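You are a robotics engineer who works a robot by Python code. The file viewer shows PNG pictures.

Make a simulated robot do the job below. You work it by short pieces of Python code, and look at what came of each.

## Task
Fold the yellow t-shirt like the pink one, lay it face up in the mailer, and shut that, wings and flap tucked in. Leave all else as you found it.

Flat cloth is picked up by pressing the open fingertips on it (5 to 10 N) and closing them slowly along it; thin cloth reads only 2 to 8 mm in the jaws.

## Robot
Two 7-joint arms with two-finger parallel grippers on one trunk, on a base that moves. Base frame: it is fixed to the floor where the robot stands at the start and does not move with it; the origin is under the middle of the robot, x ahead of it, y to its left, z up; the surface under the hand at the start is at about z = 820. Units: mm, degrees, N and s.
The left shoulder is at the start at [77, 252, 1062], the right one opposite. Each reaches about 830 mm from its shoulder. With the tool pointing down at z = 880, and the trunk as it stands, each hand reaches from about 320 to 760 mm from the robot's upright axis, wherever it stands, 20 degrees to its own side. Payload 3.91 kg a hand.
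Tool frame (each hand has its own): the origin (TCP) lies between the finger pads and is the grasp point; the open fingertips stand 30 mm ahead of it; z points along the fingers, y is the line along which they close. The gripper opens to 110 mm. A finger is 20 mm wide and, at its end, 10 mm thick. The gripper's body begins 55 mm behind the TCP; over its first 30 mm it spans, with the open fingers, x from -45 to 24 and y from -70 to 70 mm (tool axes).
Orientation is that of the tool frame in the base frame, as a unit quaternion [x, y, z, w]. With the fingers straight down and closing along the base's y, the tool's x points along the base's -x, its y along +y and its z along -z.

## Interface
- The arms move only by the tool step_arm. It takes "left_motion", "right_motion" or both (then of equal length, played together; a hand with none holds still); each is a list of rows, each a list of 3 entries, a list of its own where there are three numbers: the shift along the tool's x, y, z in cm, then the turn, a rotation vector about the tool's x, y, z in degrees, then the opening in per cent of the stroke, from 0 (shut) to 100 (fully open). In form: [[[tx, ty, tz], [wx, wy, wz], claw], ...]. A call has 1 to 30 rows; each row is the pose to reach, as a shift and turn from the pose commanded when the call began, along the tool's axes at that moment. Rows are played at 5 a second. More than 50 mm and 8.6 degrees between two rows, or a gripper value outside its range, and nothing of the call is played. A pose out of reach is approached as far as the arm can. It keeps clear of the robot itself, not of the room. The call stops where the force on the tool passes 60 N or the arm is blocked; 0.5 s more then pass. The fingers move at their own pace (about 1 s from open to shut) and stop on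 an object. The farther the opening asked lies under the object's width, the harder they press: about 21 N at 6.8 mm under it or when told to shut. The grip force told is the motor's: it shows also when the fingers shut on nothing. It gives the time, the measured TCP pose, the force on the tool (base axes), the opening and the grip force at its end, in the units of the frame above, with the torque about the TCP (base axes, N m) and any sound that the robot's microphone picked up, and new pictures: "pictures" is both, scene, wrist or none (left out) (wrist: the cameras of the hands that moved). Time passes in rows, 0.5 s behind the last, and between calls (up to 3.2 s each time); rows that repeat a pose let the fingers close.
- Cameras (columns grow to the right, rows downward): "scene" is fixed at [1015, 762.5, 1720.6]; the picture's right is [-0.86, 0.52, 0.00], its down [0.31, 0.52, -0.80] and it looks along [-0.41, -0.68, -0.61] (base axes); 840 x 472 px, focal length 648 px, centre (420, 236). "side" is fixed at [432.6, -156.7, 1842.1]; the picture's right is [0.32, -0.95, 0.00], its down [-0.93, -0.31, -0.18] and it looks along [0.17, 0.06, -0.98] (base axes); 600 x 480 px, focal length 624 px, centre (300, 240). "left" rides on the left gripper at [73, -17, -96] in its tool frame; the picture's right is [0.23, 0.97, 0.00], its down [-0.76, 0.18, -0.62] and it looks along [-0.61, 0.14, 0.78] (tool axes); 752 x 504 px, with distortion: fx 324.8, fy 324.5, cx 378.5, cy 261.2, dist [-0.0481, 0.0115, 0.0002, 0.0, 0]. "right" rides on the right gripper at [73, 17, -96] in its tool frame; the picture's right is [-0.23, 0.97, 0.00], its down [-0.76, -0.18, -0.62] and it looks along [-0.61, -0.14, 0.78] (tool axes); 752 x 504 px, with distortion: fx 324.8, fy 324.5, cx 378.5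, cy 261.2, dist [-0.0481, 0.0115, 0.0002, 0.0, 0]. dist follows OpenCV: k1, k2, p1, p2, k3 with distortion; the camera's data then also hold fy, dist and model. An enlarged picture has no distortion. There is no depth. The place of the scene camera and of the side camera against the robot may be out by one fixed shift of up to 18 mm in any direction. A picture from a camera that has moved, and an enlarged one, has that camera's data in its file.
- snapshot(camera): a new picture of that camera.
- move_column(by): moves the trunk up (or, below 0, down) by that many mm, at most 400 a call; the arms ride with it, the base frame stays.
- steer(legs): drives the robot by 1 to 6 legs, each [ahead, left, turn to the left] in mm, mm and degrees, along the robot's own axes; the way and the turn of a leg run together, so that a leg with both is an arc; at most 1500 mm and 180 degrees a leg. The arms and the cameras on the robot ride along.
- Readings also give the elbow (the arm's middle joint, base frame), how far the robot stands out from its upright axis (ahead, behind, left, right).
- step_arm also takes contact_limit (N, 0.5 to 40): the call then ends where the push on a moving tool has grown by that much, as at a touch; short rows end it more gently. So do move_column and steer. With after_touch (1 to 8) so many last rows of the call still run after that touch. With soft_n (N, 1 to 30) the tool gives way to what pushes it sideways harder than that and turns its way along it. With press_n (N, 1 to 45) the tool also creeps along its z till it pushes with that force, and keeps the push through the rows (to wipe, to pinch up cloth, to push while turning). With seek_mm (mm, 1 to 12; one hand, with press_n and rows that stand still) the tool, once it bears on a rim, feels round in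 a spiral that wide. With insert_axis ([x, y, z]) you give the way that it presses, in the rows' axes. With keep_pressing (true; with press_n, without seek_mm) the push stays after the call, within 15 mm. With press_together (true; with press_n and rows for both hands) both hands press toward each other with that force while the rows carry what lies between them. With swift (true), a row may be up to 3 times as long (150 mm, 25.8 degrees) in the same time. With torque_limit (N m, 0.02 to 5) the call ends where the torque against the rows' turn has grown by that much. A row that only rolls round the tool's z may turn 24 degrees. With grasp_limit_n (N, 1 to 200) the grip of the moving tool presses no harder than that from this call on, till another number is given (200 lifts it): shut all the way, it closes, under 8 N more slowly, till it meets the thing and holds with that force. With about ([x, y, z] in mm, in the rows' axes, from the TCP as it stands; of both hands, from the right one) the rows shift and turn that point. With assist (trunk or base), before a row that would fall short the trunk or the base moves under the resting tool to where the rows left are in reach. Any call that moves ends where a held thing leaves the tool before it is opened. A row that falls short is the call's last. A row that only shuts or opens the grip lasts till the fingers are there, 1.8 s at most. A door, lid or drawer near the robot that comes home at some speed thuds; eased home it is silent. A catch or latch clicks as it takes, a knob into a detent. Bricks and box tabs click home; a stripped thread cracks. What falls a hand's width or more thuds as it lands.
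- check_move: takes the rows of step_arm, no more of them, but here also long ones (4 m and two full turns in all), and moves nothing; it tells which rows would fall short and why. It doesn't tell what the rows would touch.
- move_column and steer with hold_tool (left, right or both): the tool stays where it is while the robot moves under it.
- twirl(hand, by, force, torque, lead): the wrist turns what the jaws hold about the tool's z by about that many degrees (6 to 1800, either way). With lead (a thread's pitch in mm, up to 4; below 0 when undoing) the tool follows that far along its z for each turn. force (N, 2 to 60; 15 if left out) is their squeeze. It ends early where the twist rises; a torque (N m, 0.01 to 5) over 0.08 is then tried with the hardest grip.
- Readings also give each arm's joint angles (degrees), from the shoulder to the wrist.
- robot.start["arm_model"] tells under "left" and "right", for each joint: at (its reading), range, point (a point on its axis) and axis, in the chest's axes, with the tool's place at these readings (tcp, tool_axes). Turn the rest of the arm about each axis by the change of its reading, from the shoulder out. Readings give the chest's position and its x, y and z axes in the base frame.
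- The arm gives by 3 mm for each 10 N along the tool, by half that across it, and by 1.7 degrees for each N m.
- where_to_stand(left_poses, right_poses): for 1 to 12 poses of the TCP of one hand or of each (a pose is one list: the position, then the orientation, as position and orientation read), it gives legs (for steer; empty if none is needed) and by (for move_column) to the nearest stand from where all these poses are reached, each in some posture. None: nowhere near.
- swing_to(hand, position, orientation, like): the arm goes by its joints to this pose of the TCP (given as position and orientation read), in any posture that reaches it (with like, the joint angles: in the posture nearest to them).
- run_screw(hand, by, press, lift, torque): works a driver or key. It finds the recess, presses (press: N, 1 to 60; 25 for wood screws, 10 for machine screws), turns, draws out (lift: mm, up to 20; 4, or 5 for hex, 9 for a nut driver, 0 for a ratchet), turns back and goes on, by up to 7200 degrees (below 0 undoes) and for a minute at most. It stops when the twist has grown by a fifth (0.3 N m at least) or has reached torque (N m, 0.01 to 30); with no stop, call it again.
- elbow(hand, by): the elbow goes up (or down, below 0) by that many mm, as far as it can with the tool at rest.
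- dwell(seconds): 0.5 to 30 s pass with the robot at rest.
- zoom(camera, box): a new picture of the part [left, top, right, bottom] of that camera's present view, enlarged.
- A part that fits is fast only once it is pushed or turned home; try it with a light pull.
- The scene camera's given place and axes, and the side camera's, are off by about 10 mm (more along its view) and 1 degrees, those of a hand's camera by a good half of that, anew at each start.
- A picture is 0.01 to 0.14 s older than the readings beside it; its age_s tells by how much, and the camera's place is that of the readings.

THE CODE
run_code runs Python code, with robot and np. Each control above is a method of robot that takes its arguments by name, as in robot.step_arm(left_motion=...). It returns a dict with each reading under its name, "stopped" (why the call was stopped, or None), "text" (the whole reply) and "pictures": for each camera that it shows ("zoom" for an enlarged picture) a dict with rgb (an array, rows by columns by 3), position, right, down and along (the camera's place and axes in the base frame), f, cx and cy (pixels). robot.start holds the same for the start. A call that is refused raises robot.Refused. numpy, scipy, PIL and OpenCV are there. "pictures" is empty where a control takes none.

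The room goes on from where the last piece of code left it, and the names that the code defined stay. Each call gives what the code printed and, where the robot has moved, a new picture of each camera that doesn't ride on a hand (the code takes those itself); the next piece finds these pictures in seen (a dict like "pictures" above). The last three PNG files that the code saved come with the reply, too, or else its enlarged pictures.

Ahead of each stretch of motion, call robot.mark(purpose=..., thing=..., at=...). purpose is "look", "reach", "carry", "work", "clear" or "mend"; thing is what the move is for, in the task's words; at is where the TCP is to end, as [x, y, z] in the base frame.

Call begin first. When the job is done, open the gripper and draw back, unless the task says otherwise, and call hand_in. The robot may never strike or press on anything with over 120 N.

Request:
begin()

```text
The code runs in /workdir/runs/start0.
time_s: 0.0
left_position: [506.2, 277.4, 955.0]
left_orientation: [-0.001, 1.0, 0.0, 0.0]
left_force: [0.1, -0.8, 0.4]
left_torque: [-0.01, -0.03, -0.01]
left_width: 110.3
left_gripper_force: 0.1
left_joint angles: [107.2, 47.9, -55.2, 104.9, 85.8, -115.2, 53.0]
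left_elbow: [313.1, 483.2, 1011.2]
right_position: [386.1, -461.0, 1045.7]
right_orientation: [0.0, 1.0, 0.0, 0.001]
right_force: [-0.8, -0.8, -0.1]
right_torque: [-0.01, -0.03, -0.01]
right_width: 110.0
right_gripper_force: 0.1
right_joint angles: [38.4, 120.0, 2.8, 111.1, 121.2, -87.8, 19.5]
right_elbow: [91.2, -538.4, 1231.8]
trunk travel left (down, up): [-325.0, 189.0]
robot x, y, heading: [0.5, 1.4, -0.2]
stands out: [559.0, 311.0, 562.0, 616.0]
chest position: [59.8, -1.1, 1072.5]
chest axes: [[0.8457, 0.0, -0.5337], [0.0, 1.0, 0.0], [0.5337, 0.0, 0.8457]]
at 0 s; pictures: scene, side
```

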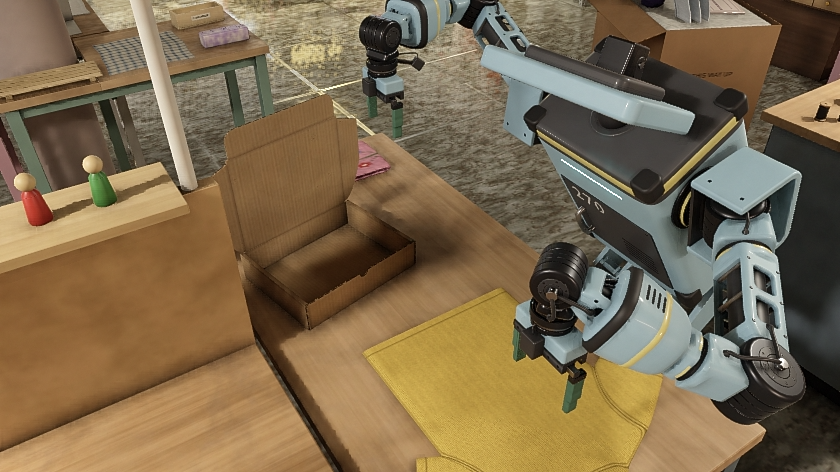

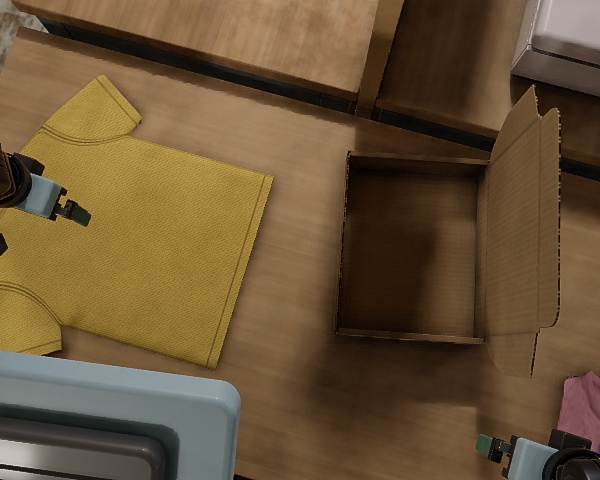

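```python
from PIL import Image
import cv2, json
print(robot.start.keys())
def save(p,name):
    Image.fromarray(p['rgb']).save(name)
S={}
for c in ['left','right']:
    r=robot.snapshot(camera=c)
    S[c]=r['pictures'][c]
    save(S[c],f'{c}0.png')
    print({k:v for k,v in S[c].items() if k!='rgb'})
for c in ['scene','side']:
    print({k:v for k,v in robot.start['pictures'][c].items() if k!='rgb'})
print(robot.start['arm_model'])
```

```text
dict_keys(['stopped', 'text', 'time_s', 'left_position', 'left_orientation', 'left_force', 'left_torque', 'left_width', 'left_gripper_force', 'left_joint angles', 'left_elbow', 'right_position', 'right_orientation', 'right_force', 'right_torque', 'right_width', 'right_gripper_force', 'right_joint angles', 'right_elbow', 'trunk travel left (down, up)', 'robot x, y, heading', 'stands out', 'chest position', 'chest axes', 'pictures', 'arm_model'])
{'position': array([ 432.9,  261. , 1050.7]), 'right': array([-0.229 ,  0.9735,  0.001 ]), 'down': array([0.7616, 0.1785, 0.623 ]), 'along': array([ 0.6063,  0.1434, -0.7823]), 'f': 324.8, 'cx': 378.5, 'cy': 261.2, 'fy': 324.5, 'dist': array([-0.0481,  0.0115,  0.0002,  0.    ,  0.    ]), 'model': 'radial', 'age_s': 0.033}
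{'position': array([ 314.4, -444. , 1143.4]), 'right': array([ 2.265e-01,  9.740e-01, -3.000e-04]), 'down': array([ 0.7616, -0.1769,  0.6235]), 'along': array([ 0.6072, -0.1415, -0.7819]), 'f': 324.8, 'cx': 378.5, 'cy': 261.2, 'fy': 324.5, 'dist': array([-0.0481,  0.0115,  0.0002,  0.    ,  0.    ]), 'model': 'radial', 'age_s': 0.047}
{'position': array([1015. ,  762.5, 1720.6]), 'right': array([-0.8563,  0.5165,  0.    ]), 'down': array([ 0.3131,  0.519 , -0.7954]), 'along': array([-0.4109, -0.6811, -0.6061]), 'f': 648.4, 'cx': 420.0, 'cy': 236.0, 'age_s': 0.06}
{'position': array([ 432.6, -156.7, 1842.1]), 'right': array([ 0.3166, -0.9485,  0.    ]), 'down': array([-0.9334, -0.3116, -0.1777]), 'along': array([ 0.1686,  0.0563, -0.9841]), 'f': 624.4, 'cx': 300.0, 'cy': 240.0, 'age_s': 0.068}
{'left': {'at': [107.23, 47.91, -55.17, 104.89, 85.77, -115.17, 53.03], 'range': [[-66.0, 170.0], [-23.0, 147.0], [-147.0, 147.0], [2.0, 144.0], [-164.0, 164.0], [-115.0, 115.0], [-172.0, 172.0]], 'point': [[20.0, 182.0, 0.0], [20.0, 252.0, 0.0], [83.9, 326.1, 19.8], [245.5, 482.4, 87.8], [290.2, 428.7, 163.1], [339.2, 277.8, 299.0], [368.5, 277.8, 252.5]], 'axis': [[0.0, -1.0, 0.0], [-0.2961, 0.0, 0.9551], [-0.6403, -0.7421, -0.1985], [0.6479, -0.3828, -0.6586], [-0.2343, 0.7225, -0.6505], [-0.6751, -0.6024, -0.4259], [-0.5335, -0.0002, 0.8458]], 'slides': [False, False, False, False, False, False, False], 'tcp': [440.6, 277.8, 138.3], 'tool_axes': [[-0.8458, -0.0013, -0.5335], [-0.0012, 1.0, -0.0006], [0.5335, 0.0002, -0.8458]]}, 'right': {'at': [38.44, 120.0, 2.81, 111.05, 121.21, -87.77, 19.53], 'range': [[-66.0, 170.0], [-23.0, 147.0], [-147.0, 147.0], [2.0, 144.0], [-164.0, 164.0], [-115.0, 115.0], [-172.0, 172.0]], 'point': [[20.0, -182.0, 0.0], [20.0, -252.0, 0.0], [-11.0, -338.5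, 39.1], [-60.8, -539.5, 150.0], [19.0, -530.6, 214.2], [189.7, -460.8, 312.3], [219.0, -460.8, 265.8]], 'axis': [[0.0, -1.0, 0.0], [-0.7833, 0.0, -0.6217], [-0.3109, -0.866, 0.3917], [-0.5761, 0.4995, 0.647], [0.8171, 0.334, 0.4698], [0.2827, -0.9425, 0.1783], [0.5338, 0.0001, -0.8456]], 'slides': [False, False, False, False, False, False, False], 'tcp': [291.1, -460.8, 151.7], 'tool_axes': [[-0.8456, 0.0001, -0.5338], [0.0001, 1.0, 0.0001], [0.5338, 0.0001, -0.8456]]}}
at 0 s; pictures: left0.png, right0.png
```

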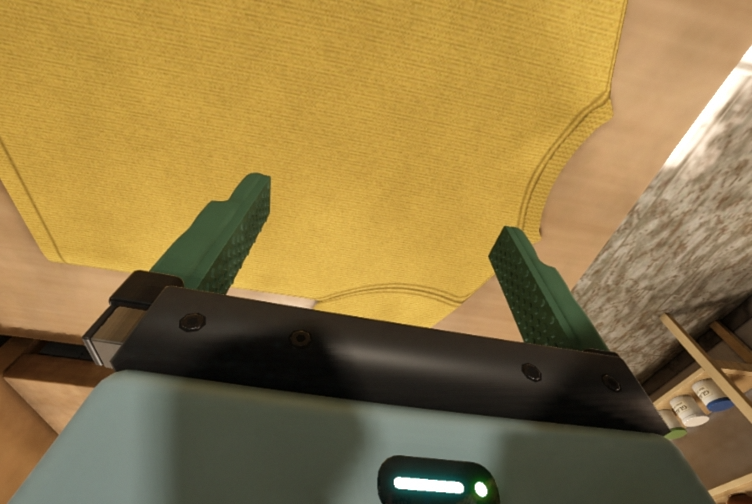

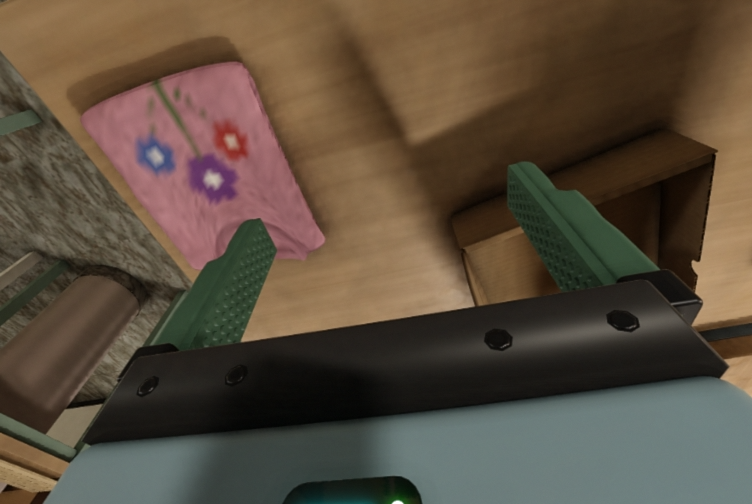

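```python
def zoom(c,box,name):
    r=robot.zoom(camera=c,box=box)
    p=r['pictures']['zoom']; save(p,name); return p
Z1=zoom('right',[60,30,360,290],'z1.png')
Z2=zoom('scene',[190,80,440,340],'z2.png')
Z3=zoom('side',[310,70,590,390],'z3.png')
print({k:v for k,v in Z1.items() if k!='rgb'},Z1['rgb'].shape)
```

```text
{'position': array([ 314.4, -444. , 1143.4]), 'right': array([ 2.265e-01,  9.740e-01, -3.000e-04]), 'down': array([ 0.7616, -0.1769,  0.6235]), 'along': array([ 0.6072, -0.1415, -0.7819]), 'f': 598.8, 'cx': 701.4, 'cy': 448.3, 'age_s': 0.047} (503, 752, 3)
at 0 s; pictures: z1.png, z2.png, z3.png
```

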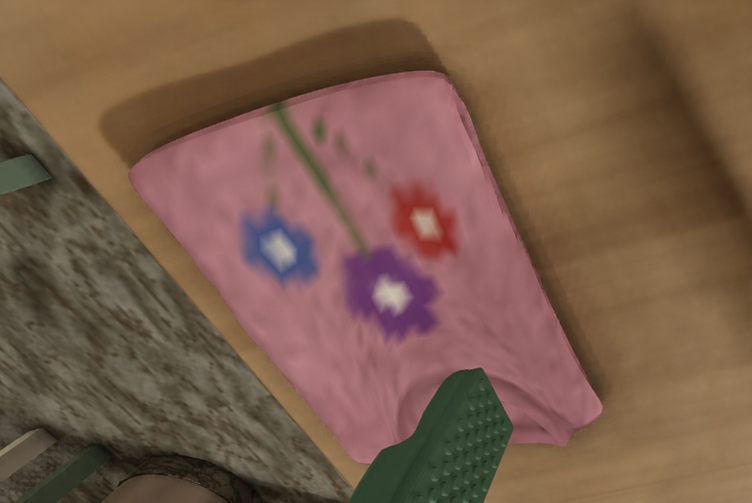

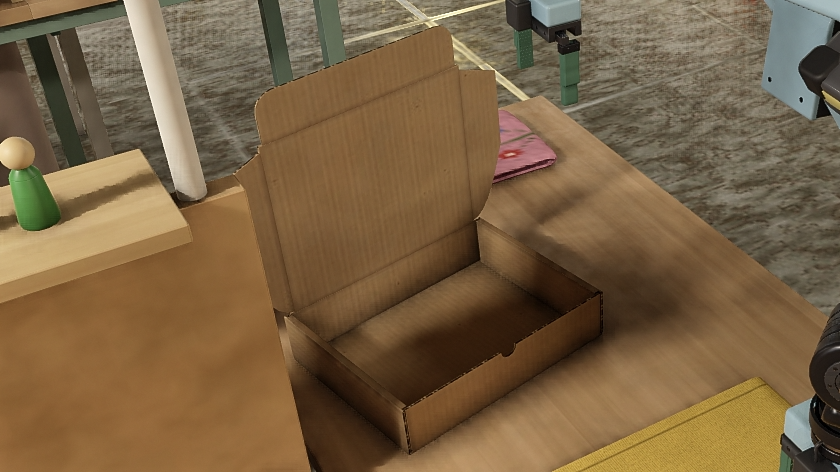

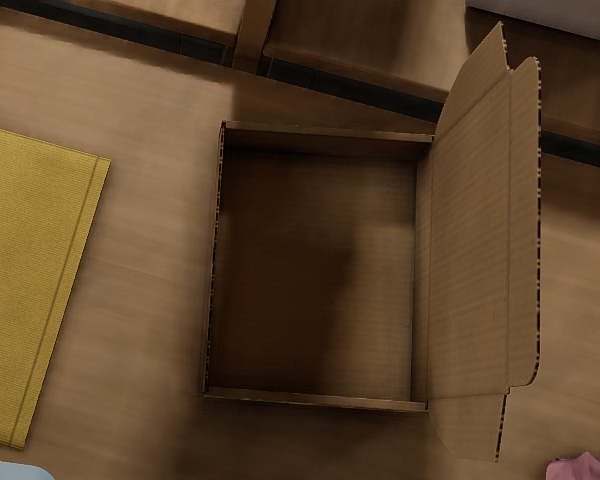

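```python
def proj(p,P):
    P=np.asarray(P,float); d=P-p['position']
    x=d@p['right']; y=d@p['down']; z=d@p['along']
    x=x/z;y=y/z
    if 'dist' in p and p.get('dist') is not None:
        k1,k2,p1,p2,k3=p['dist']; r2=x*x+y*y
        f=1+k1*r2+k2*r2*r2+k3*r2**3
        x,y=x*f+2*p1*x*y+p2*(r2+2*x*x), y*f+p1*(r2+2*y*y)+2*p2*x*y
    return np.stack([p['cx']+p['f']*x,p['cy']+p.get('fy',p['f'])*y],-1),z
def ray(p,u,v):
    x=(u-p['cx'])/p['f'];y=(v-p['cy'])/p.get('fy',p['f'])
    if 'dist' in p and p.get('dist') is not None:
        K=np.array([[p['f'],0,p['cx']],[0,p['fy'],p['cy']],[0,0,1.]])
        x,y=cv2.undistortPoints(np.array([[[u,v]]],float),K,np.array(p['dist']))[0,0]
    d=x*p['right']+y*p['down']+p['along']; return d/np.linalg.norm(d)
def bp(p,u,v,z=820):
    d=ray(p,u,v); t=(z-p['position'][2])/d[2]; return p['position']+t*d
def tri(obs):
    A=np.zeros((3,3));b=np.zeros(3)
    for p,u,v in obs:
        d=ray(p,u,v);M=np.eye(3)-np.outer(d,d);A+=M;b+=M@p['position']
    X=np.linalg.solve(A,b)
    err=[np.linalg.norm(np.cross(X-p['position'],ray(p,u,v))) for p,u,v in obs]
    return X,err
def ortho(p,xr,yr,z=820,s=1.0,name=None,grid=50):
    # image: up=+x, right=-y
    xs=np.arange(xr[1],xr[0],-1/s); ys=np.arange(yr[1],yr[0],-1/s)
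    Y,X=np.meshgrid(ys,xs); P=np.stack([X,Y,np.full_like(X,z)],-1)
    uv,zz=proj(p,P); uv[zz<=0]=-10
    im=cv2.remap(p['rgb'],uv[...,0].astype('f4'),uv[...,1].astype('f4'),cv2.INTER_CUBIC).copy()
    if grid:
        ov=im.copy()
        for x in range(int(np.ceil(xr[0]/grid)*grid),int(xr[1]),grid):
            r=int(round((xr[1]-x)*s)); cv2.line(ov,(0,r),(im.shape[1],r),(255,255,255),1)
        for y in range(int(np.ceil(yr[0]/grid)*grid),int(yr[1]),grid):
            c=int(round((yr[1]-y)*s)); cv2.line(ov,(c,0),(c,im.shape[0]),(255,255,255),1)
        im=cv2.addWeighted(im,0.75,ov,0.25,0)
        for x in range(int(np.ceil(xr[0]/grid)*grid),int(xr[1]),grid):
            r=int(round((xr[1]-x)*s)); cv2.putText(im,str(x),(2,r-2),0,0.4,(0,255,255),1)
        for y in range(int(np.ceil(yr[0]/grid)*grid),int(yr[1]),grid):
            c=int(round((yr[1]-y)*s)); cv2.putText(im,str(y),(c+2,12),0,0.4,(0,255,255),1)
    if name: Image.fromarray(im).save(name)
    return im
S['scene']=robot.start['pictures']['scene'];S['side']=robot.start['pictures']['side']
a=ortho(S['side'],(150,900),(-750,600),s=0.9,name='o1.png')
b=ortho(S['scene'],(150,900),(-750,600),s=0.9,name='o2.png')
c=ortho(S['left'],(150,900),(-750,600),s=0.9)
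d=ortho(S['right'],(150,900),(-750,600),s=0.9)
e=c.copy(); e[:,650:]=d[:,650:]
Image.fromarray(e).save('o3.png')
```

```text
at 0 s; pictures: o1.png, o2.png, o3.png
```

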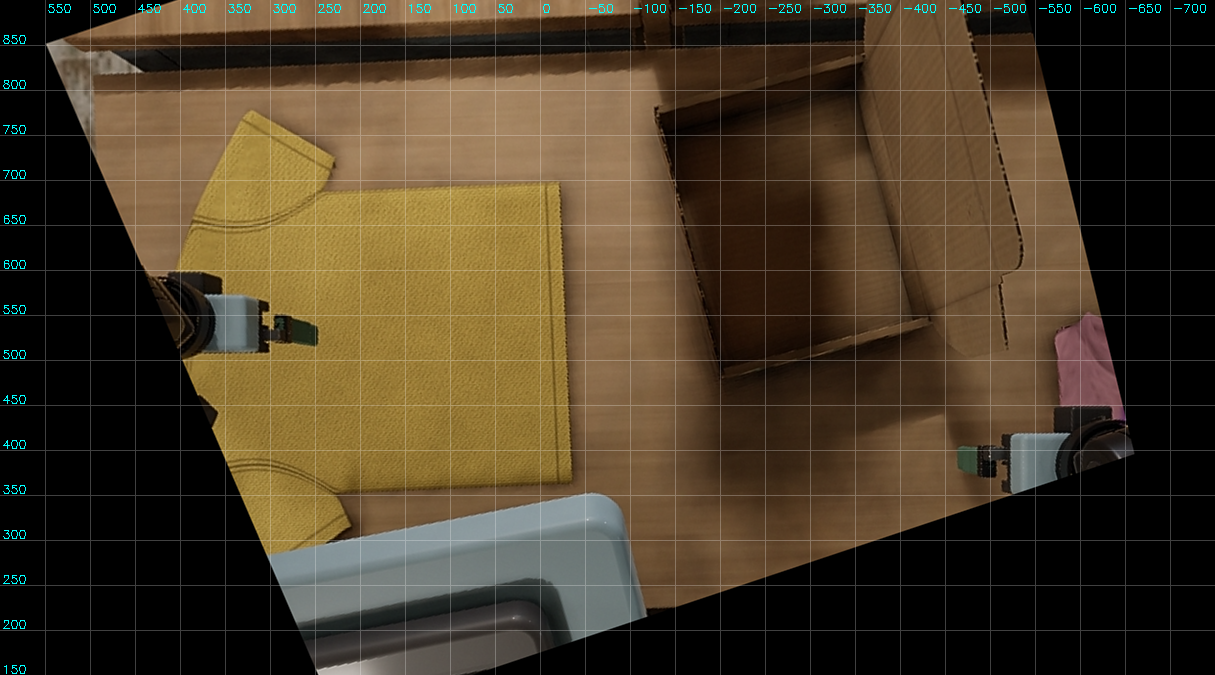

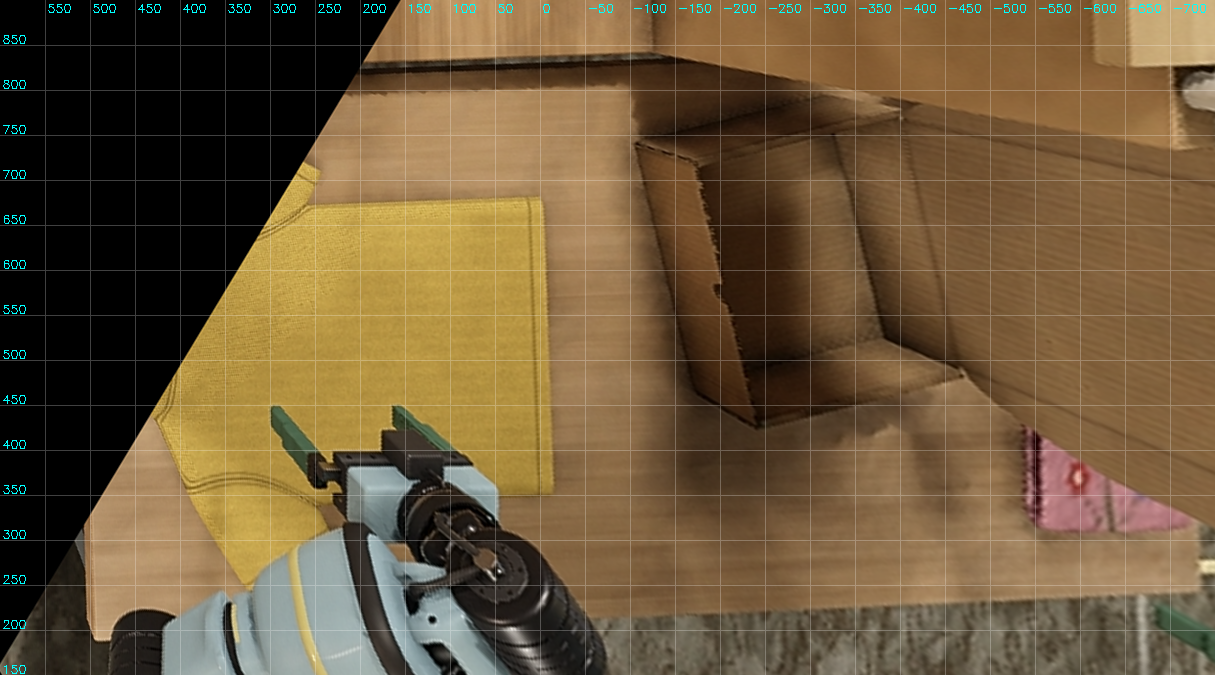

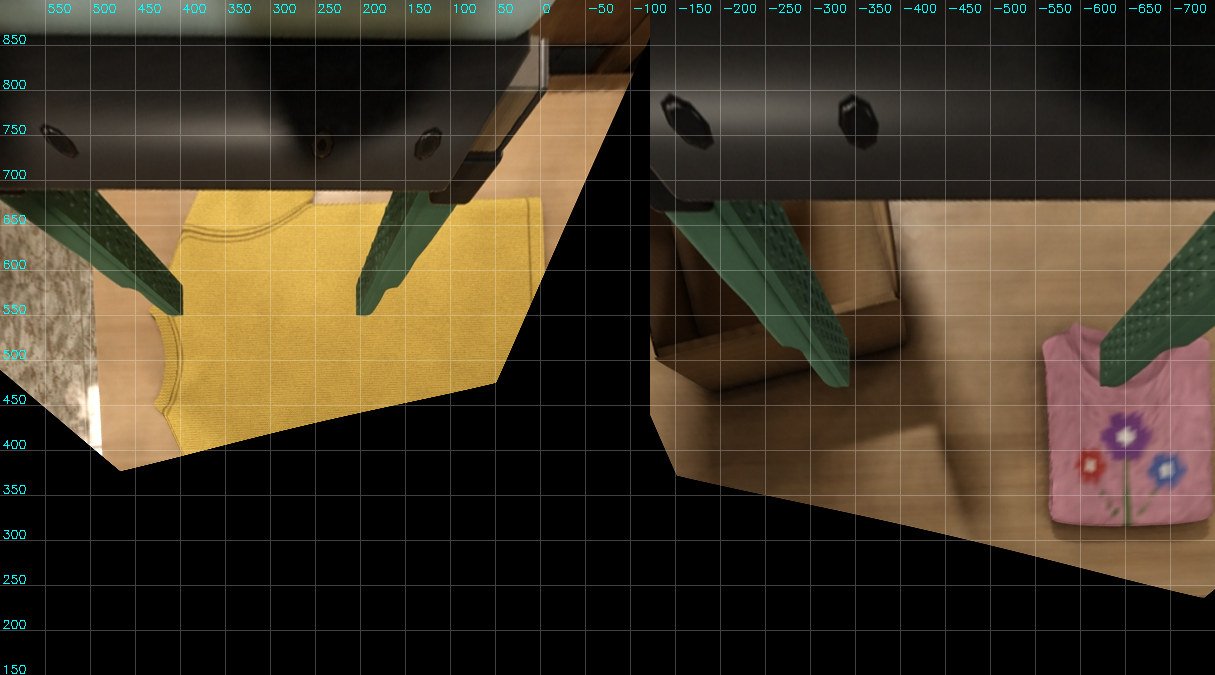

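```python
Z4=zoom('scene',[330,125,420,190],'z1.png')
Z5=zoom('side',[520,355,600,440],'z2.png')
Z6=zoom('left',[440,40,700,300],'z3.png')
```

```text
at 0 s; pictures: z1.png, z2.png, z3.png
```

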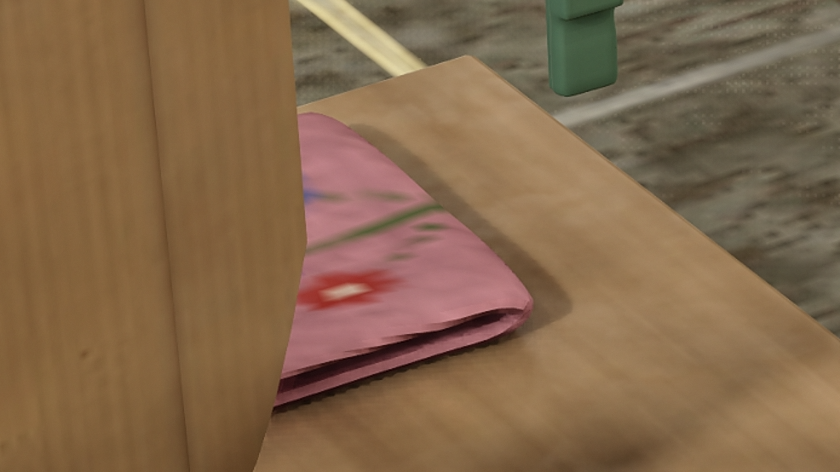

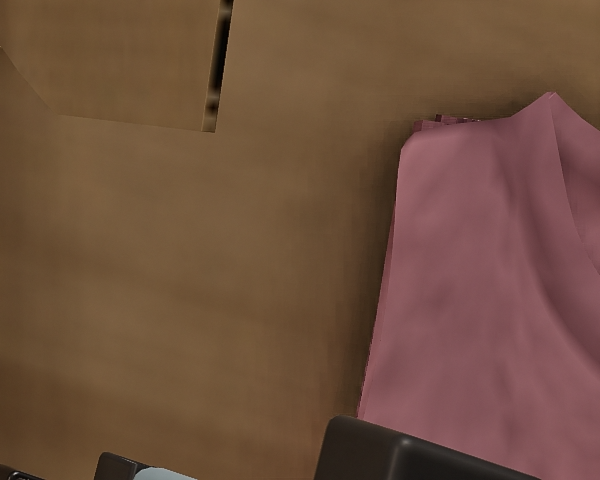

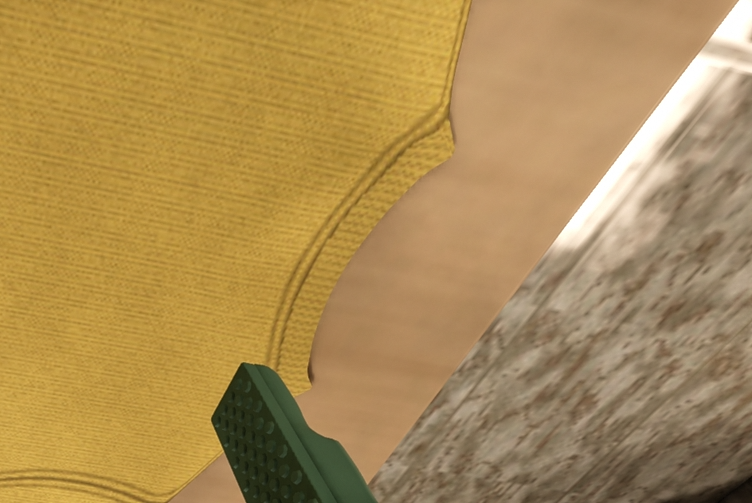

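```python
ZA=zoom('scene',[340,270,700,472],'z1.png')
ZB=zoom('side',[0,60,300,380],'z2.png')
ZC=zoom('scene',[230,180,430,340],'z3.png')
```

```text
at 0 s; pictures: z1.png, z2.png, z3.png
```

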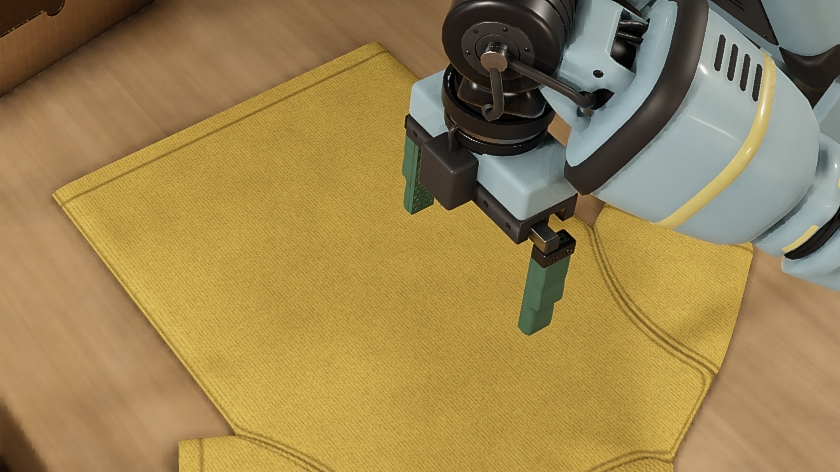

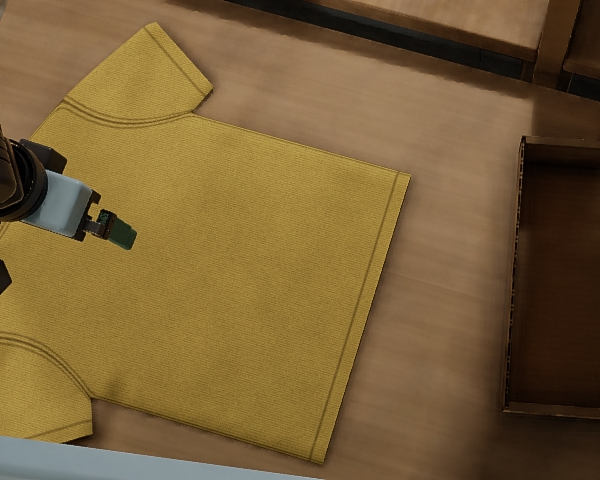

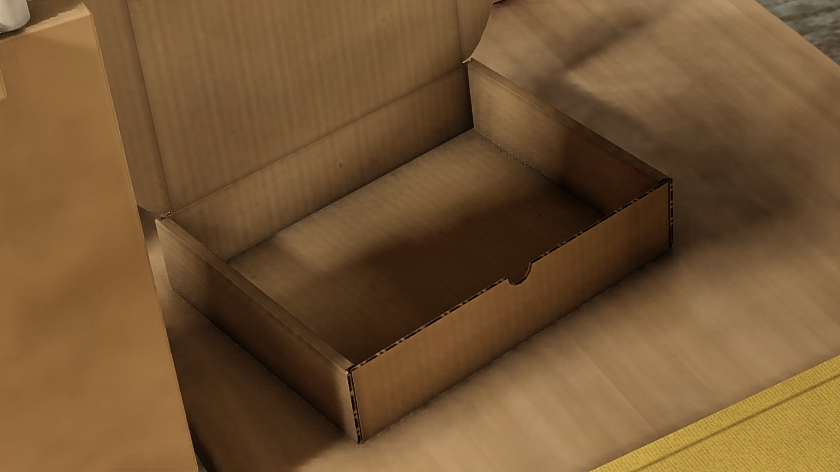

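```python
ZD=zoom('scene',[200,70,420,230],'z1.png')
ZE=zoom('side',[440,310,600,480],'z2.png')
ZF=zoom('right',[430,90,752,330],'z3.png')
```

```text
at 0 s; pictures: z1.png, z2.png, z3.png
```

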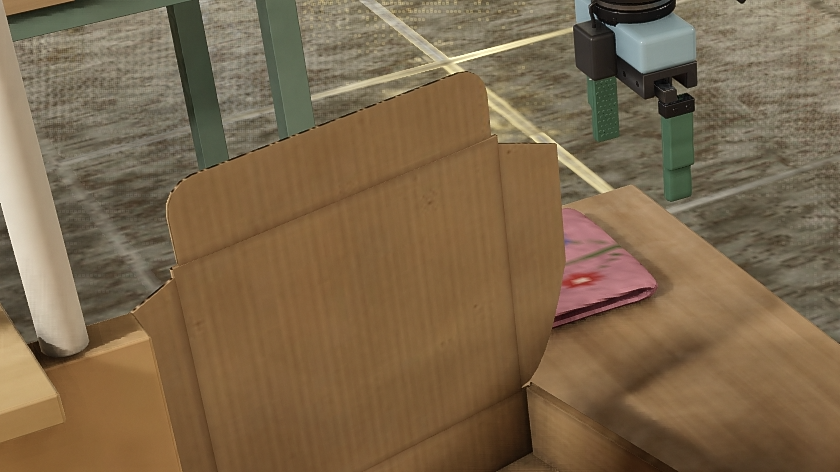

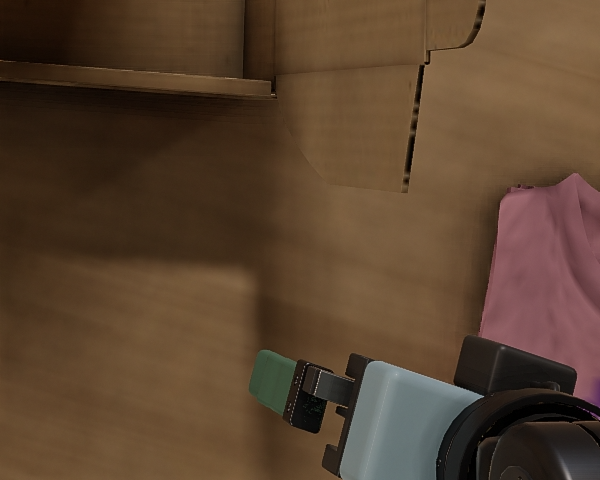

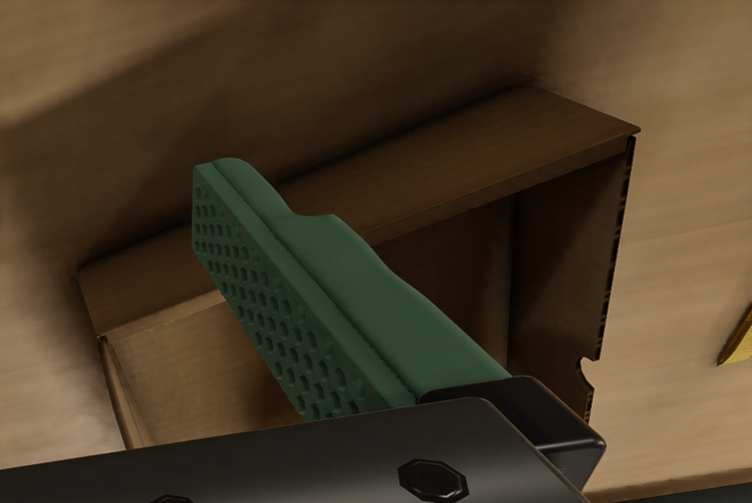

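```python
from scipy.spatial.transform import Rotation as Rot
from scipy.optimize import least_squares
def corr(p,c,hand=False):
    q=dict(p); M=np.stack([p['right'],p['down'],p['along']],1)
    U,_,Vt=np.linalg.svd(M);M=U@Vt
    M2=M@Rot.from_rotvec(np.radians(c[3:])).as_matrix()
    q['position']=p['position']+M@c[:3]; q['right'],q['down'],q['along']=M2.T
    return q
st=robot.start
def pose(r,h): return np.array(r[h+'_position'],float),Rot.from_quat(r[h+'_orientation'])
def tp(r,h,v):
    p,R=pose(r,h); return p+R.apply(v)
L0=S['left'];R0=S['right']
free={
'HF':[('scene',ZA,52,195),('side',ZB,411,175),('left',L0,49,260),('right',ZF,718,364)],
'HN':[('scene',ZA,378,42),('side',ZB,324,463)],
'AF':[('scene',ZA,236,434),('side',ZB,192,113),('left',L0,315,302)],
'SBF':[('scene',ZA,179,440),('side',ZB,213,90)],
'AN':[('scene',ZA,592,226),('side',ZB,91,397)],
'SBN':[('scene',ZA,605,205),('side',ZB,92,434)],
'SHF':[('side',ZB,64,99),('left',L0,463,303)],
'CN':[('scene',ZA,675,458),('left',Z6,451,108)],
'bFN':[('scene',ZC,672,178),('side',Z3,203,396),('right',ZF,640,130)],
'bFF':[('scene',ZC,349,371),('side',Z3,222,121)],
'bBN':[('scene',ZC,470,60),('side',Z3,428,410),('right',ZF,98,337)],
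'bBF':[('scene',ZC,157,219),('side',Z3,434,136)],
'bFN0':[('scene',ZC,672,249),('right',ZF,527,84)],
'wN':[('scene',ZD,556,144),('side',ZE,405,192)],
'wF':[('scene',ZD,132,313),('side',Z3,500,22)],
'lN':[('scene',ZD,497,137),('side',ZE,428,64)],
'lF':[('scene',ZD,172,268),('side',Z3,511,69)],
}
known=[('scene',ZA,535,330,tp(st,'left',[0,60,30])),('scene',ZA,418,208,tp(st,'left',[0,-60,30])),
('side',ZB,131,240,tp(st,'left',[0,-60,30])),('scene',ZD,678,196,tp(st,'right',[0,60,30])),('scene',ZD,606,138,tp(st,'right',[0,-60,30])),
('side',ZE,255,372,tp(st,'right',[0,62,30])),
('left',L0,270,177,tp(st,'left',[10,-55,30])),('left',L0,270,211,tp(st,'left',[-10,-55,30])),('left',L0,504,227,tp(st,'left',[10,55,30])),('left',L0,489,256,tp(st,'left',[-10,55,30])),
('right',R0,260,219,tp(st,'right',[10,-55,30])),('right',R0,276,250,tp(st,'right',[-10,-55,30])),('right',R0,508,165,tp(st,'right',[10,55,30])),('right',R0,508,202,tp(st,'right',[-10,55,30]))]
cams=['scene','side','left','right']
flat=['HF','HN','AF','SBF','AN','SBN','SHF','CN']
def solve(free,known,flat,zprior=(822,10),verbose=True):
    names=list(free)
    X0=[tri([(p,u,v) for c,p,u,v in free[n]])[0] for n in names]
    x0=np.concatenate([np.zeros(24),[822],np.ravel(X0)])
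    def res(x):
        C=dict(zip(cams,x[:24].reshape(4,6))); zt=x[24]; X=x[25:].reshape(-1,3); r=[]
        for n,P in zip(names,X):
            for c,p,u,v in free[n]:
                uv,z=proj(corr(p,C[c]),P); r+=list((uv-[u,v])*z/p['f']/1.2)
            if n in flat: r.append((P[2]-zt)/1.0)
        for c,p,u,v,P in known:
            uv,z=proj(corr(p,C[c]),P); r+=list((uv-[u,v])*z/p['f']/(1.5 if c in('scene','side') else 0.8))
        for c in cams:
            s=(15,1) if c in('scene','side') else (4,0.6)
            r+=list(C[c][:3]/s[0])+list(C[c][3:]/s[1])
        r.append((zt-zprior[0])/zprior[1])
        return np.array(r)
    s=least_squares(res,x0)
    C=dict(zip(cams,s.x[:24].reshape(4,6))); X=dict(zip(names,s.x[25:].reshape(-1,3)))
    if verbose:
        print('cost',s.cost,'zt',s.x[24],'max',np.abs(s.fun).max())
        for c in cams: print(c,C[c].round(2))
        for n in names: print(n,X[n].round(1))
    return C,X
C,X=solve(free,known,flat)
```

```text
cost 46.76231342543347 zt 822.7179114348714 max 2.8726731618897667
scene [-3.19 -7.31 -3.65  0.23 -0.34  0.1 ]
side [ 1.12 11.79  2.85  0.13 -0.7   0.36]
left [-4.33  1.07 -8.14  0.3  -0.44 -0.26]
right [-2.35  1.12  0.64  0.19  0.16  0.28]
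HF [684.  -14.6 822.5]
HN [353.3 -28.  823.1]
AF [676.2 245.7 823. ]
SBF [710.5 231.7 823. ]
AN [340.3 233.9 823.5]
SBN [307.8 219.3 821.4]
SHF [645.4 393.  822.2]
CN [434.3 414.6 823. ]
bFN [ 464.7 -191.4  886. ]
bFF [ 744.5 -122.6  886.9]
bBN [ 521.1 -408.9  883.6]
bBF [ 798.7 -339.9  884.9]
bFN0 [ 466.3 -189.6  821.5]
wN [ 478.4 -420.  1077.5]
wF [ 825.4 -325.2 1094.3]
lN [ 529.7 -408.  1101.7]
lF [ 787.5 -344.  1103.7]
at 0 s; pictures: none, as the robot has not moved
```

```python
def cc(c,p): return corr(p,C[c])
a=ortho(cc('side',S['side']),(200,850),(-100,550),z=823,s=1.2)
b=ortho(cc('scene',S['scene']),(200,850),(-100,550),z=823,s=1.2)
c=ortho(cc('left',S['left']),(200,850),(-100,550),z=823,s=1.2)
Image.fromarray(np.hstack([a,b])).save('o1.png')
d=ortho(cc('right',Z1),(270,595),(-810,-485),z=838,s=2.4)
Image.fromarray(np.hstack([c,d])).save('o2.png')
print('STF',bp(cc('side',ZB),156,22,823))
print('STN',bp(cc('scene',ZA),753,250,823))
print('SHN',bp(cc('scene',ZA),719,372,823))
for nm,uv in dict(cn=(454,154),cf=(312,385),mid=(350,262)).items(): print(nm,bp(cc('left',Z6),*uv,823))
print('pink corner',tri([(cc('scene',Z4),531,300),(cc('right',Z1),445,75)]))
print('pink flower',tri([(cc('scene',Z4),343,291),(cc('right',Z1),426,224)]))
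print('pink collar',tri([(cc('side',Z5),552,94),(cc('right',Z1),563,444)]))
print('pink sh',tri([(cc('side',Z5),402,146),(cc('right',Z1),602,410)]))
```

```text
STF [766.61457903 325.84379138 823.        ]
STN [248.43847472 314.73042285 823.        ]
SHN [354.90241923 380.92949555 823.        ]
cn [448.03311385 425.24358977 823.        ]
cf [551.28518839 429.05822928 823.        ]
mid [493.4053568  411.96573673 823.        ]
pink corner (array([ 323.54087305, -562.59241493,  835.46834877]), [np.float64(0.05085019423681682), np.float64(0.05085019423690377)])
pink flower (array([ 380.00506835, -603.03839696,  836.10816303]), [np.float64(0.22428599157538617), np.float64(0.22428599157535778)])
pink collar (array([ 536.47744874, -593.6022548 ,  824.19243711]), [np.float64(0.5557114203965541), np.float64(0.555711420396769)])
pink sh (array([ 508.63159656, -553.84944817,  835.71193859]), [np.float64(0.32471773052954483), np.float64(0.3247177305295441)])
at 0 s; pictures: o1.png, o2.png
```

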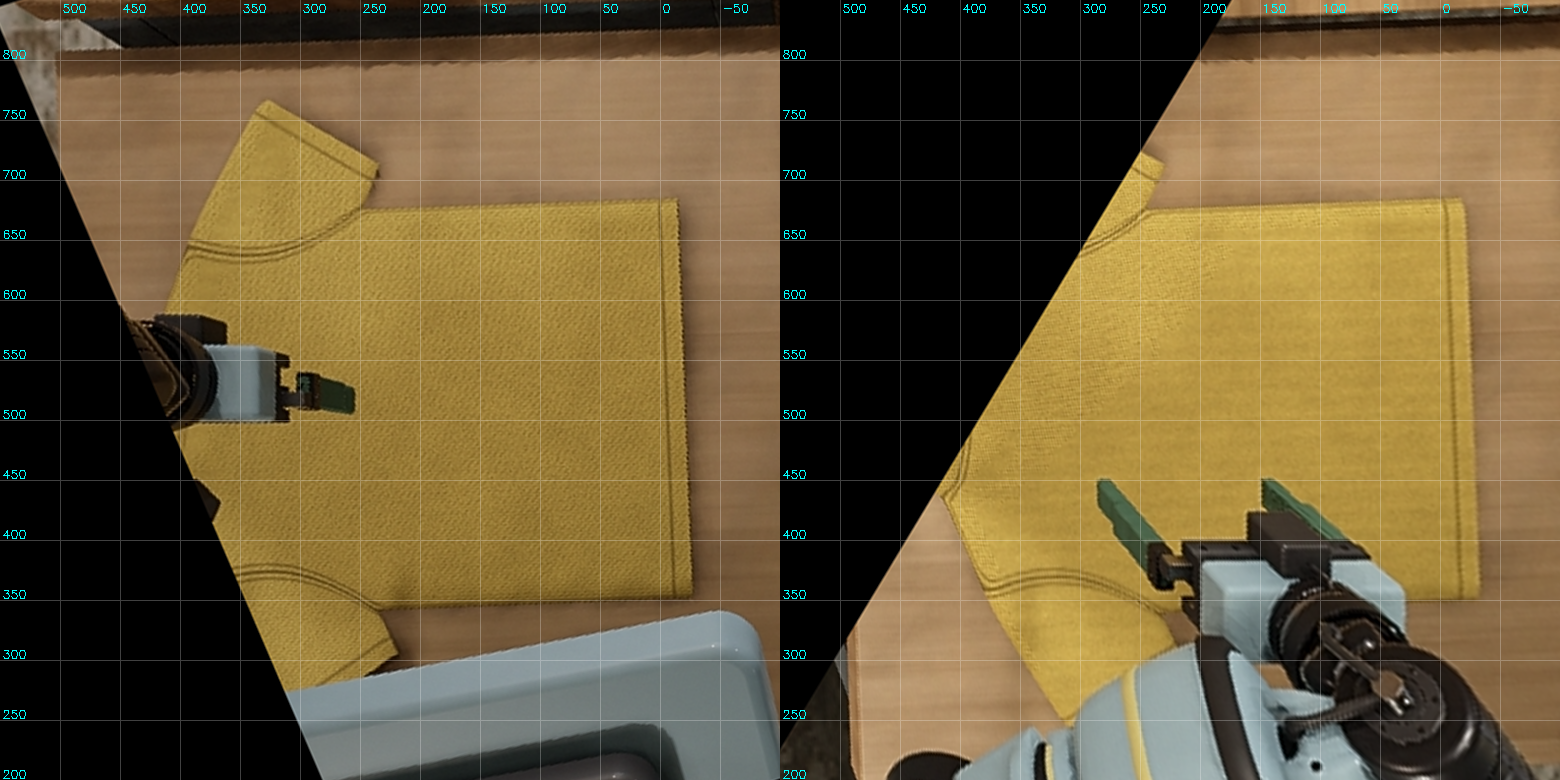

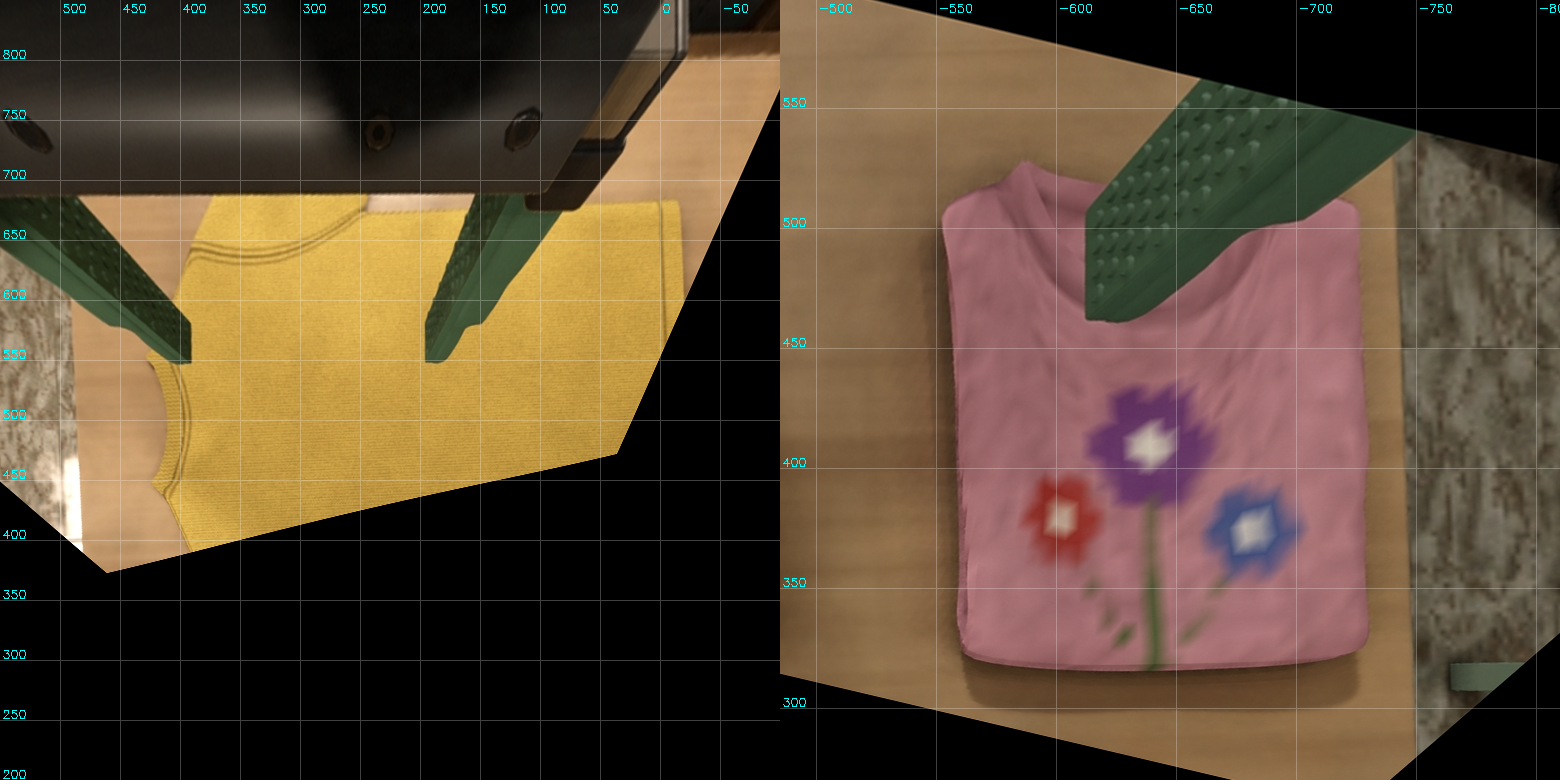

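```python
ZG=zoom('scene',[480,180,840,472],'z1.png')
ZH=zoom('scene',[0,0,360,300],'z2.png')
O=np.array([518.6,-21.3,0]); ang=np.radians(2.4)
eu=np.array([np.cos(ang),np.sin(ang),0]); es=np.array([-np.sin(ang),np.cos(ang),0]); ez=np.array([0,0,1.])
def W(u,s,z): return O+u*eu+s*es+z*ez
def US(P): d=np.array(P)-O; return np.array([d@eu,d@es,P[2]])
for n in flat: print(n,US(X[n]).round(1))
print(US([766.6,325.8,0]),US([248.4,314.7,0]),US([354.9,380.9,0]),US([448,425.2,0]),US([551.3,429,0]))
R0d=Rot.from_quat([0,1,0,0])
def Rz(a): return Rot.from_euler('z',a,degrees=True)
def Rax(ax,a): return Rot.from_rotvec(np.array(ax,float)/np.linalg.norm(ax)*np.radians(a))
def PQ(p,R): return [float(x) for x in p]+[float(x) for x in R.as_quat()]
for yl,yr in [(92.4,92.4),(-87.6,92.4),(-87.6,-87.6)]:
    Lp=[PQ(W(226,325,851),Rz(yl)*R0d),PQ(W(-226,325,851),Rz(yl)*R0d)]
    Rp=[PQ(W(138,25,851),Rz(yr)*R0d),PQ(W(-138,25,851),Rz(yr)*R0d)]
    try:
        r=robot.where_to_stand(left_poses=Lp,right_poses=Rp); print(yl,yr,r['text'])
    except Exception as e: print(e)
```

```text
HF [ 1.656e+02 -2.000e-01  8.225e+02]
HN [-1.655e+02  3.000e-01  8.231e+02]
AF [168.6 260.2 823. ]
SBF [202.3 244.7 823. ]
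AN [-167.5  262.4  823.5]
SBN [-200.5  249.2  821.4]
SHF [144.1 408.7 822.2]
CN [-65.9 439.1 823. ]
[262.31750127 336.4103722    0.        ] [-255.89276904  347.02007255    0.        ] [-146.71401936  408.70224678    0.        ] [-51.84059241 449.06476479   0.        ] [ 51.52792342 448.53567652   0.        ]
92.4 92.4 legs: None
by: None
-87.6 92.4 legs: None
by: None
-87.6 -87.6 legs: None
by: None
at 0 s; pictures: scene, side, z1.png, z2.png
```

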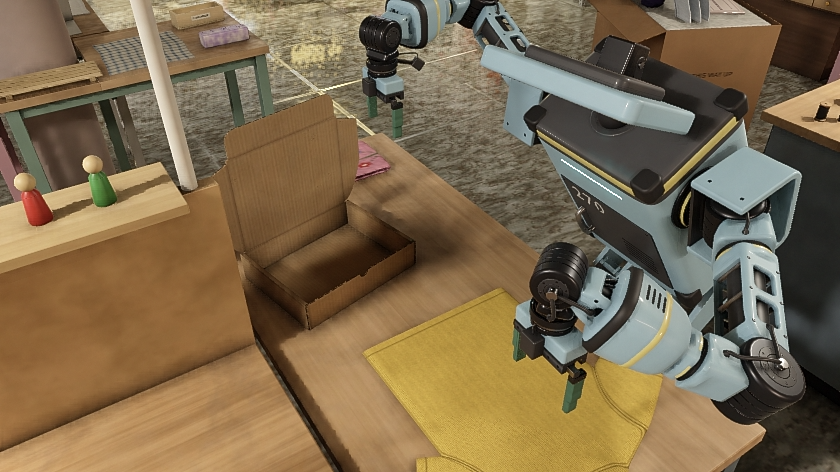

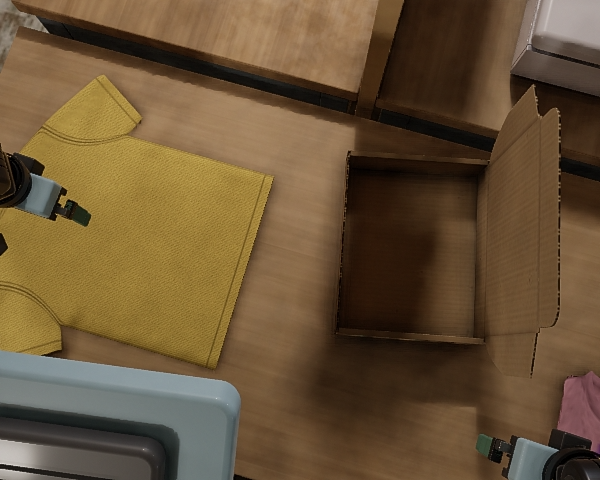

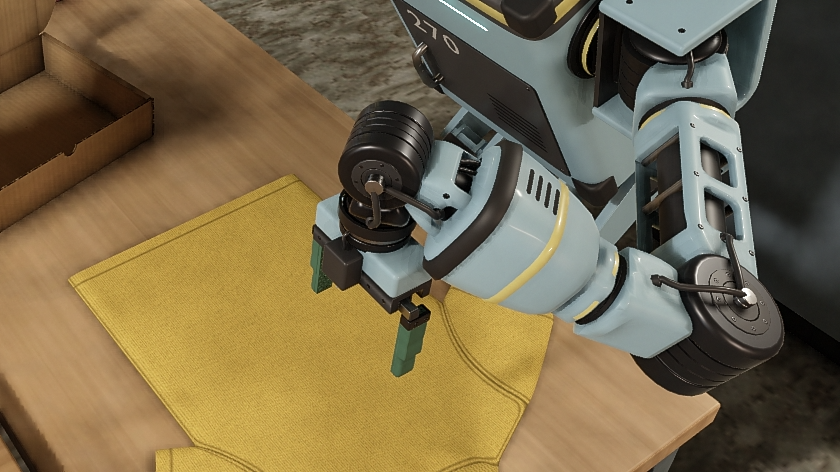

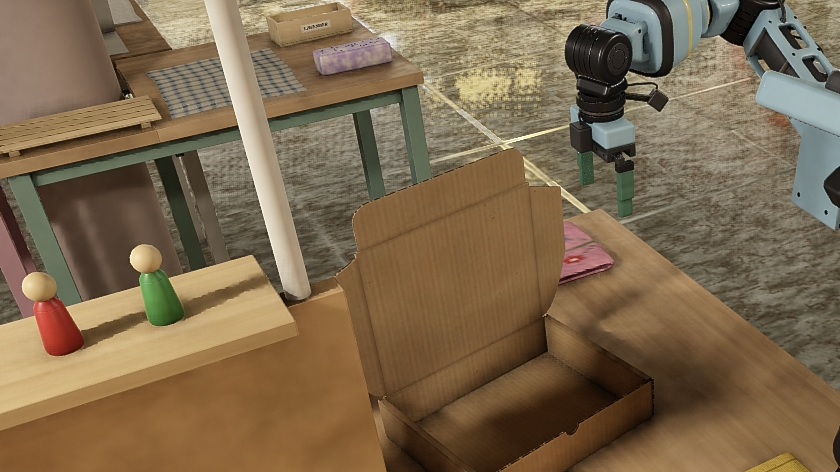

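```python
AM=robot.start['arm_model']
def chest_of(r): return np.array(r['chest position'],float),np.array(r['chest axes'],float)
def fk(h,q,chest):
    m=AM[h]; R=np.eye(3); t=np.zeros(3); pts=[]
    for i in range(7):
        a=np.array(m['axis'][i]);a/=np.linalg.norm(a); p=np.array(m['point'][i])
        pts.append(R@p+t)
        Ri=Rot.from_rotvec(a*np.radians(q[i]-m['at'][i])).as_matrix()
        t=R@(p-Ri@p)+t; R=R@Ri
    P=R@np.array(m['tcp'])+t; T=R@np.array(m['tool_axes']).T
    cp,ca=chest
    return cp+ca.T@P, ca.T@T, [cp+ca.T@x for x in pts]
ch0=chest_of(st)
for h in['left','right']:
    P,T,pts=fk(h,AM[h]['at'],ch0); print(P.round(1),T.round(2).tolist(),np.round(pts))
def ik(h,p,R,chest,q0,wm=0.02):
    rg=np.array(AM[h]['range']); Rm=R.as_matrix(); mid=rg.mean(1); half=(rg[:,1]-rg[:,0])/2
    def res(q):
        P,T,pts=fk(h,q,chest)
        return np.concatenate([P-p,200*Rot.from_matrix(T@Rm.T).as_rotvec(),wm*50*((q-mid)/half)**5,0.002*(q-q0)])
    s=least_squares(res,np.clip(q0,rg[:,0]+.1,rg[:,1]-.1),bounds=(rg[:,0],rg[:,1]))
    return s.x,np.linalg.norm(s.fun[:3]),np.degrees(np.linalg.norm(s.fun[3:6])/200),fk(h,s.x,chest)[2]
def rows_from(p0,R0,path):
    out=[]
    for p,R,g in path:
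        out.append([[float(x) for x in R0.inv().apply(np.array(p)-p0)/10],[float(x) for x in np.degrees((R0.inv()*R).as_rotvec())],float(np.clip(g/110*100,0,100))])
    return out
def wts(Lp=None,Rp=None):
    kw={}
    if Lp: kw['left_poses']=[PQ(*x[:2]) for x in Lp]
    if Rp: kw['right_poses']=[PQ(*x[:2]) for x in Rp]
    r=robot.where_to_stand(**kw); return r['legs'],r['by']
for yl in (92.4,-87.6):
    for u,s in[(226,325),(-226,325)]:
        print('L',yl,u,wts(Lp=[(W(u,s,851),Rz(yl)*R0d)]))
        q,e,a,pts=ik('left',W(u,s,851),Rz(yl)*R0d,ch0,np.array(AM['left']['at'])); print('   ',q.round(),round(e,1),round(a,1),pts[3].round())
    for u,s in[(138,25),(-138,25)]:
        print('R',yl,u,wts(Rp=[(W(u,s,851),Rz(yl)*R0d)]))
        q,e,a,pts=ik('right',W(u,s,851),Rz(yl)*R0d,ch0,np.array(AM['right']['at'])); print('   ',q.round(),round(e,1),round(a,1),pts[3].round())
```

```text
[506.2 276.7 954.3] [[-1.0, -0.0, -0.0], [-0.0, 1.0, 0.0], [0.0, 0.0, -1.0]] [[  77.  181. 1062.]
 [  77.  251. 1062.]
 [ 141.  325. 1044.]
 [ 314.  481. 1016.]
 [ 392.  428. 1056.]
 [ 506.  277. 1144.]
 [ 506.  277. 1089.]]
[ 386.9 -461.9 1045.4] [[-1.0, 0.0, 0.0], [0.0, 1.0, 0.0], [-0.0, 0.0, -1.0]] [[  77. -183. 1062.]
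 [  77. -253. 1062.]
 [  71. -340. 1111.]
 [  88. -541. 1232.]
 [ 190. -532. 1244.]
 [ 387. -462. 1235.]
 [ 387. -462. 1180.]]
L 92.4 226 ([[75.0, 75.0, 0.0], [0.0, 0.0, -15.0]], 0.0)
    [118.  10. -60.  11.  60. -89.  92.] 7.7 2.1 [ 409.  282. 1051.]
L 92.4 -226 ([], 100.0)
    [106.  78. -79. 144.  91. -91. 158.] 25.2 6.9 [ 171.  571. 1041.]
R 92.4 138 ([[75.0, 0.0, 0.0], [0.0, 0.0, 15.0]], 0.0)
    [-62. 147.  90.  94.  83. -61. -30.] 112.4 26.7 [ 371. -409. 1039.]
R 92.4 -138 ([], 0.0)
    [-63. 147.  90. 127.  84. -77.   2.] 52.8 13.9 [ 371. -409. 1036.]
L -87.6 226 ([[75.0, 75.0, 0.0], [0.0, 0.0, -15.0]], 0.0)
    [119.  10. -73.  11.  73. -88. -88.] 7.7 2.1 [ 409.  283. 1051.]
L -87.6 -226 ([], 100.0)
    [106.  78. -79. 144.  91. -91. -22.] 25.2 6.9 [ 171.  571. 1040.]
R -87.6 138 ([[75.0, 0.0, 0.0], [0.0, 0.0, 15.0]], 0.0)
    [-62. 147.  90.  94.  83. -61. 150.] 112.4 26.7 [ 371. -409. 1039.]
R -87.6 -138 ([], 0.0)
    [-63. 147.  91. 124.  88. -76. 172.] 53.9 15.6 [ 371. -409. 1033.]
at 0 s; pictures: scene, side
```

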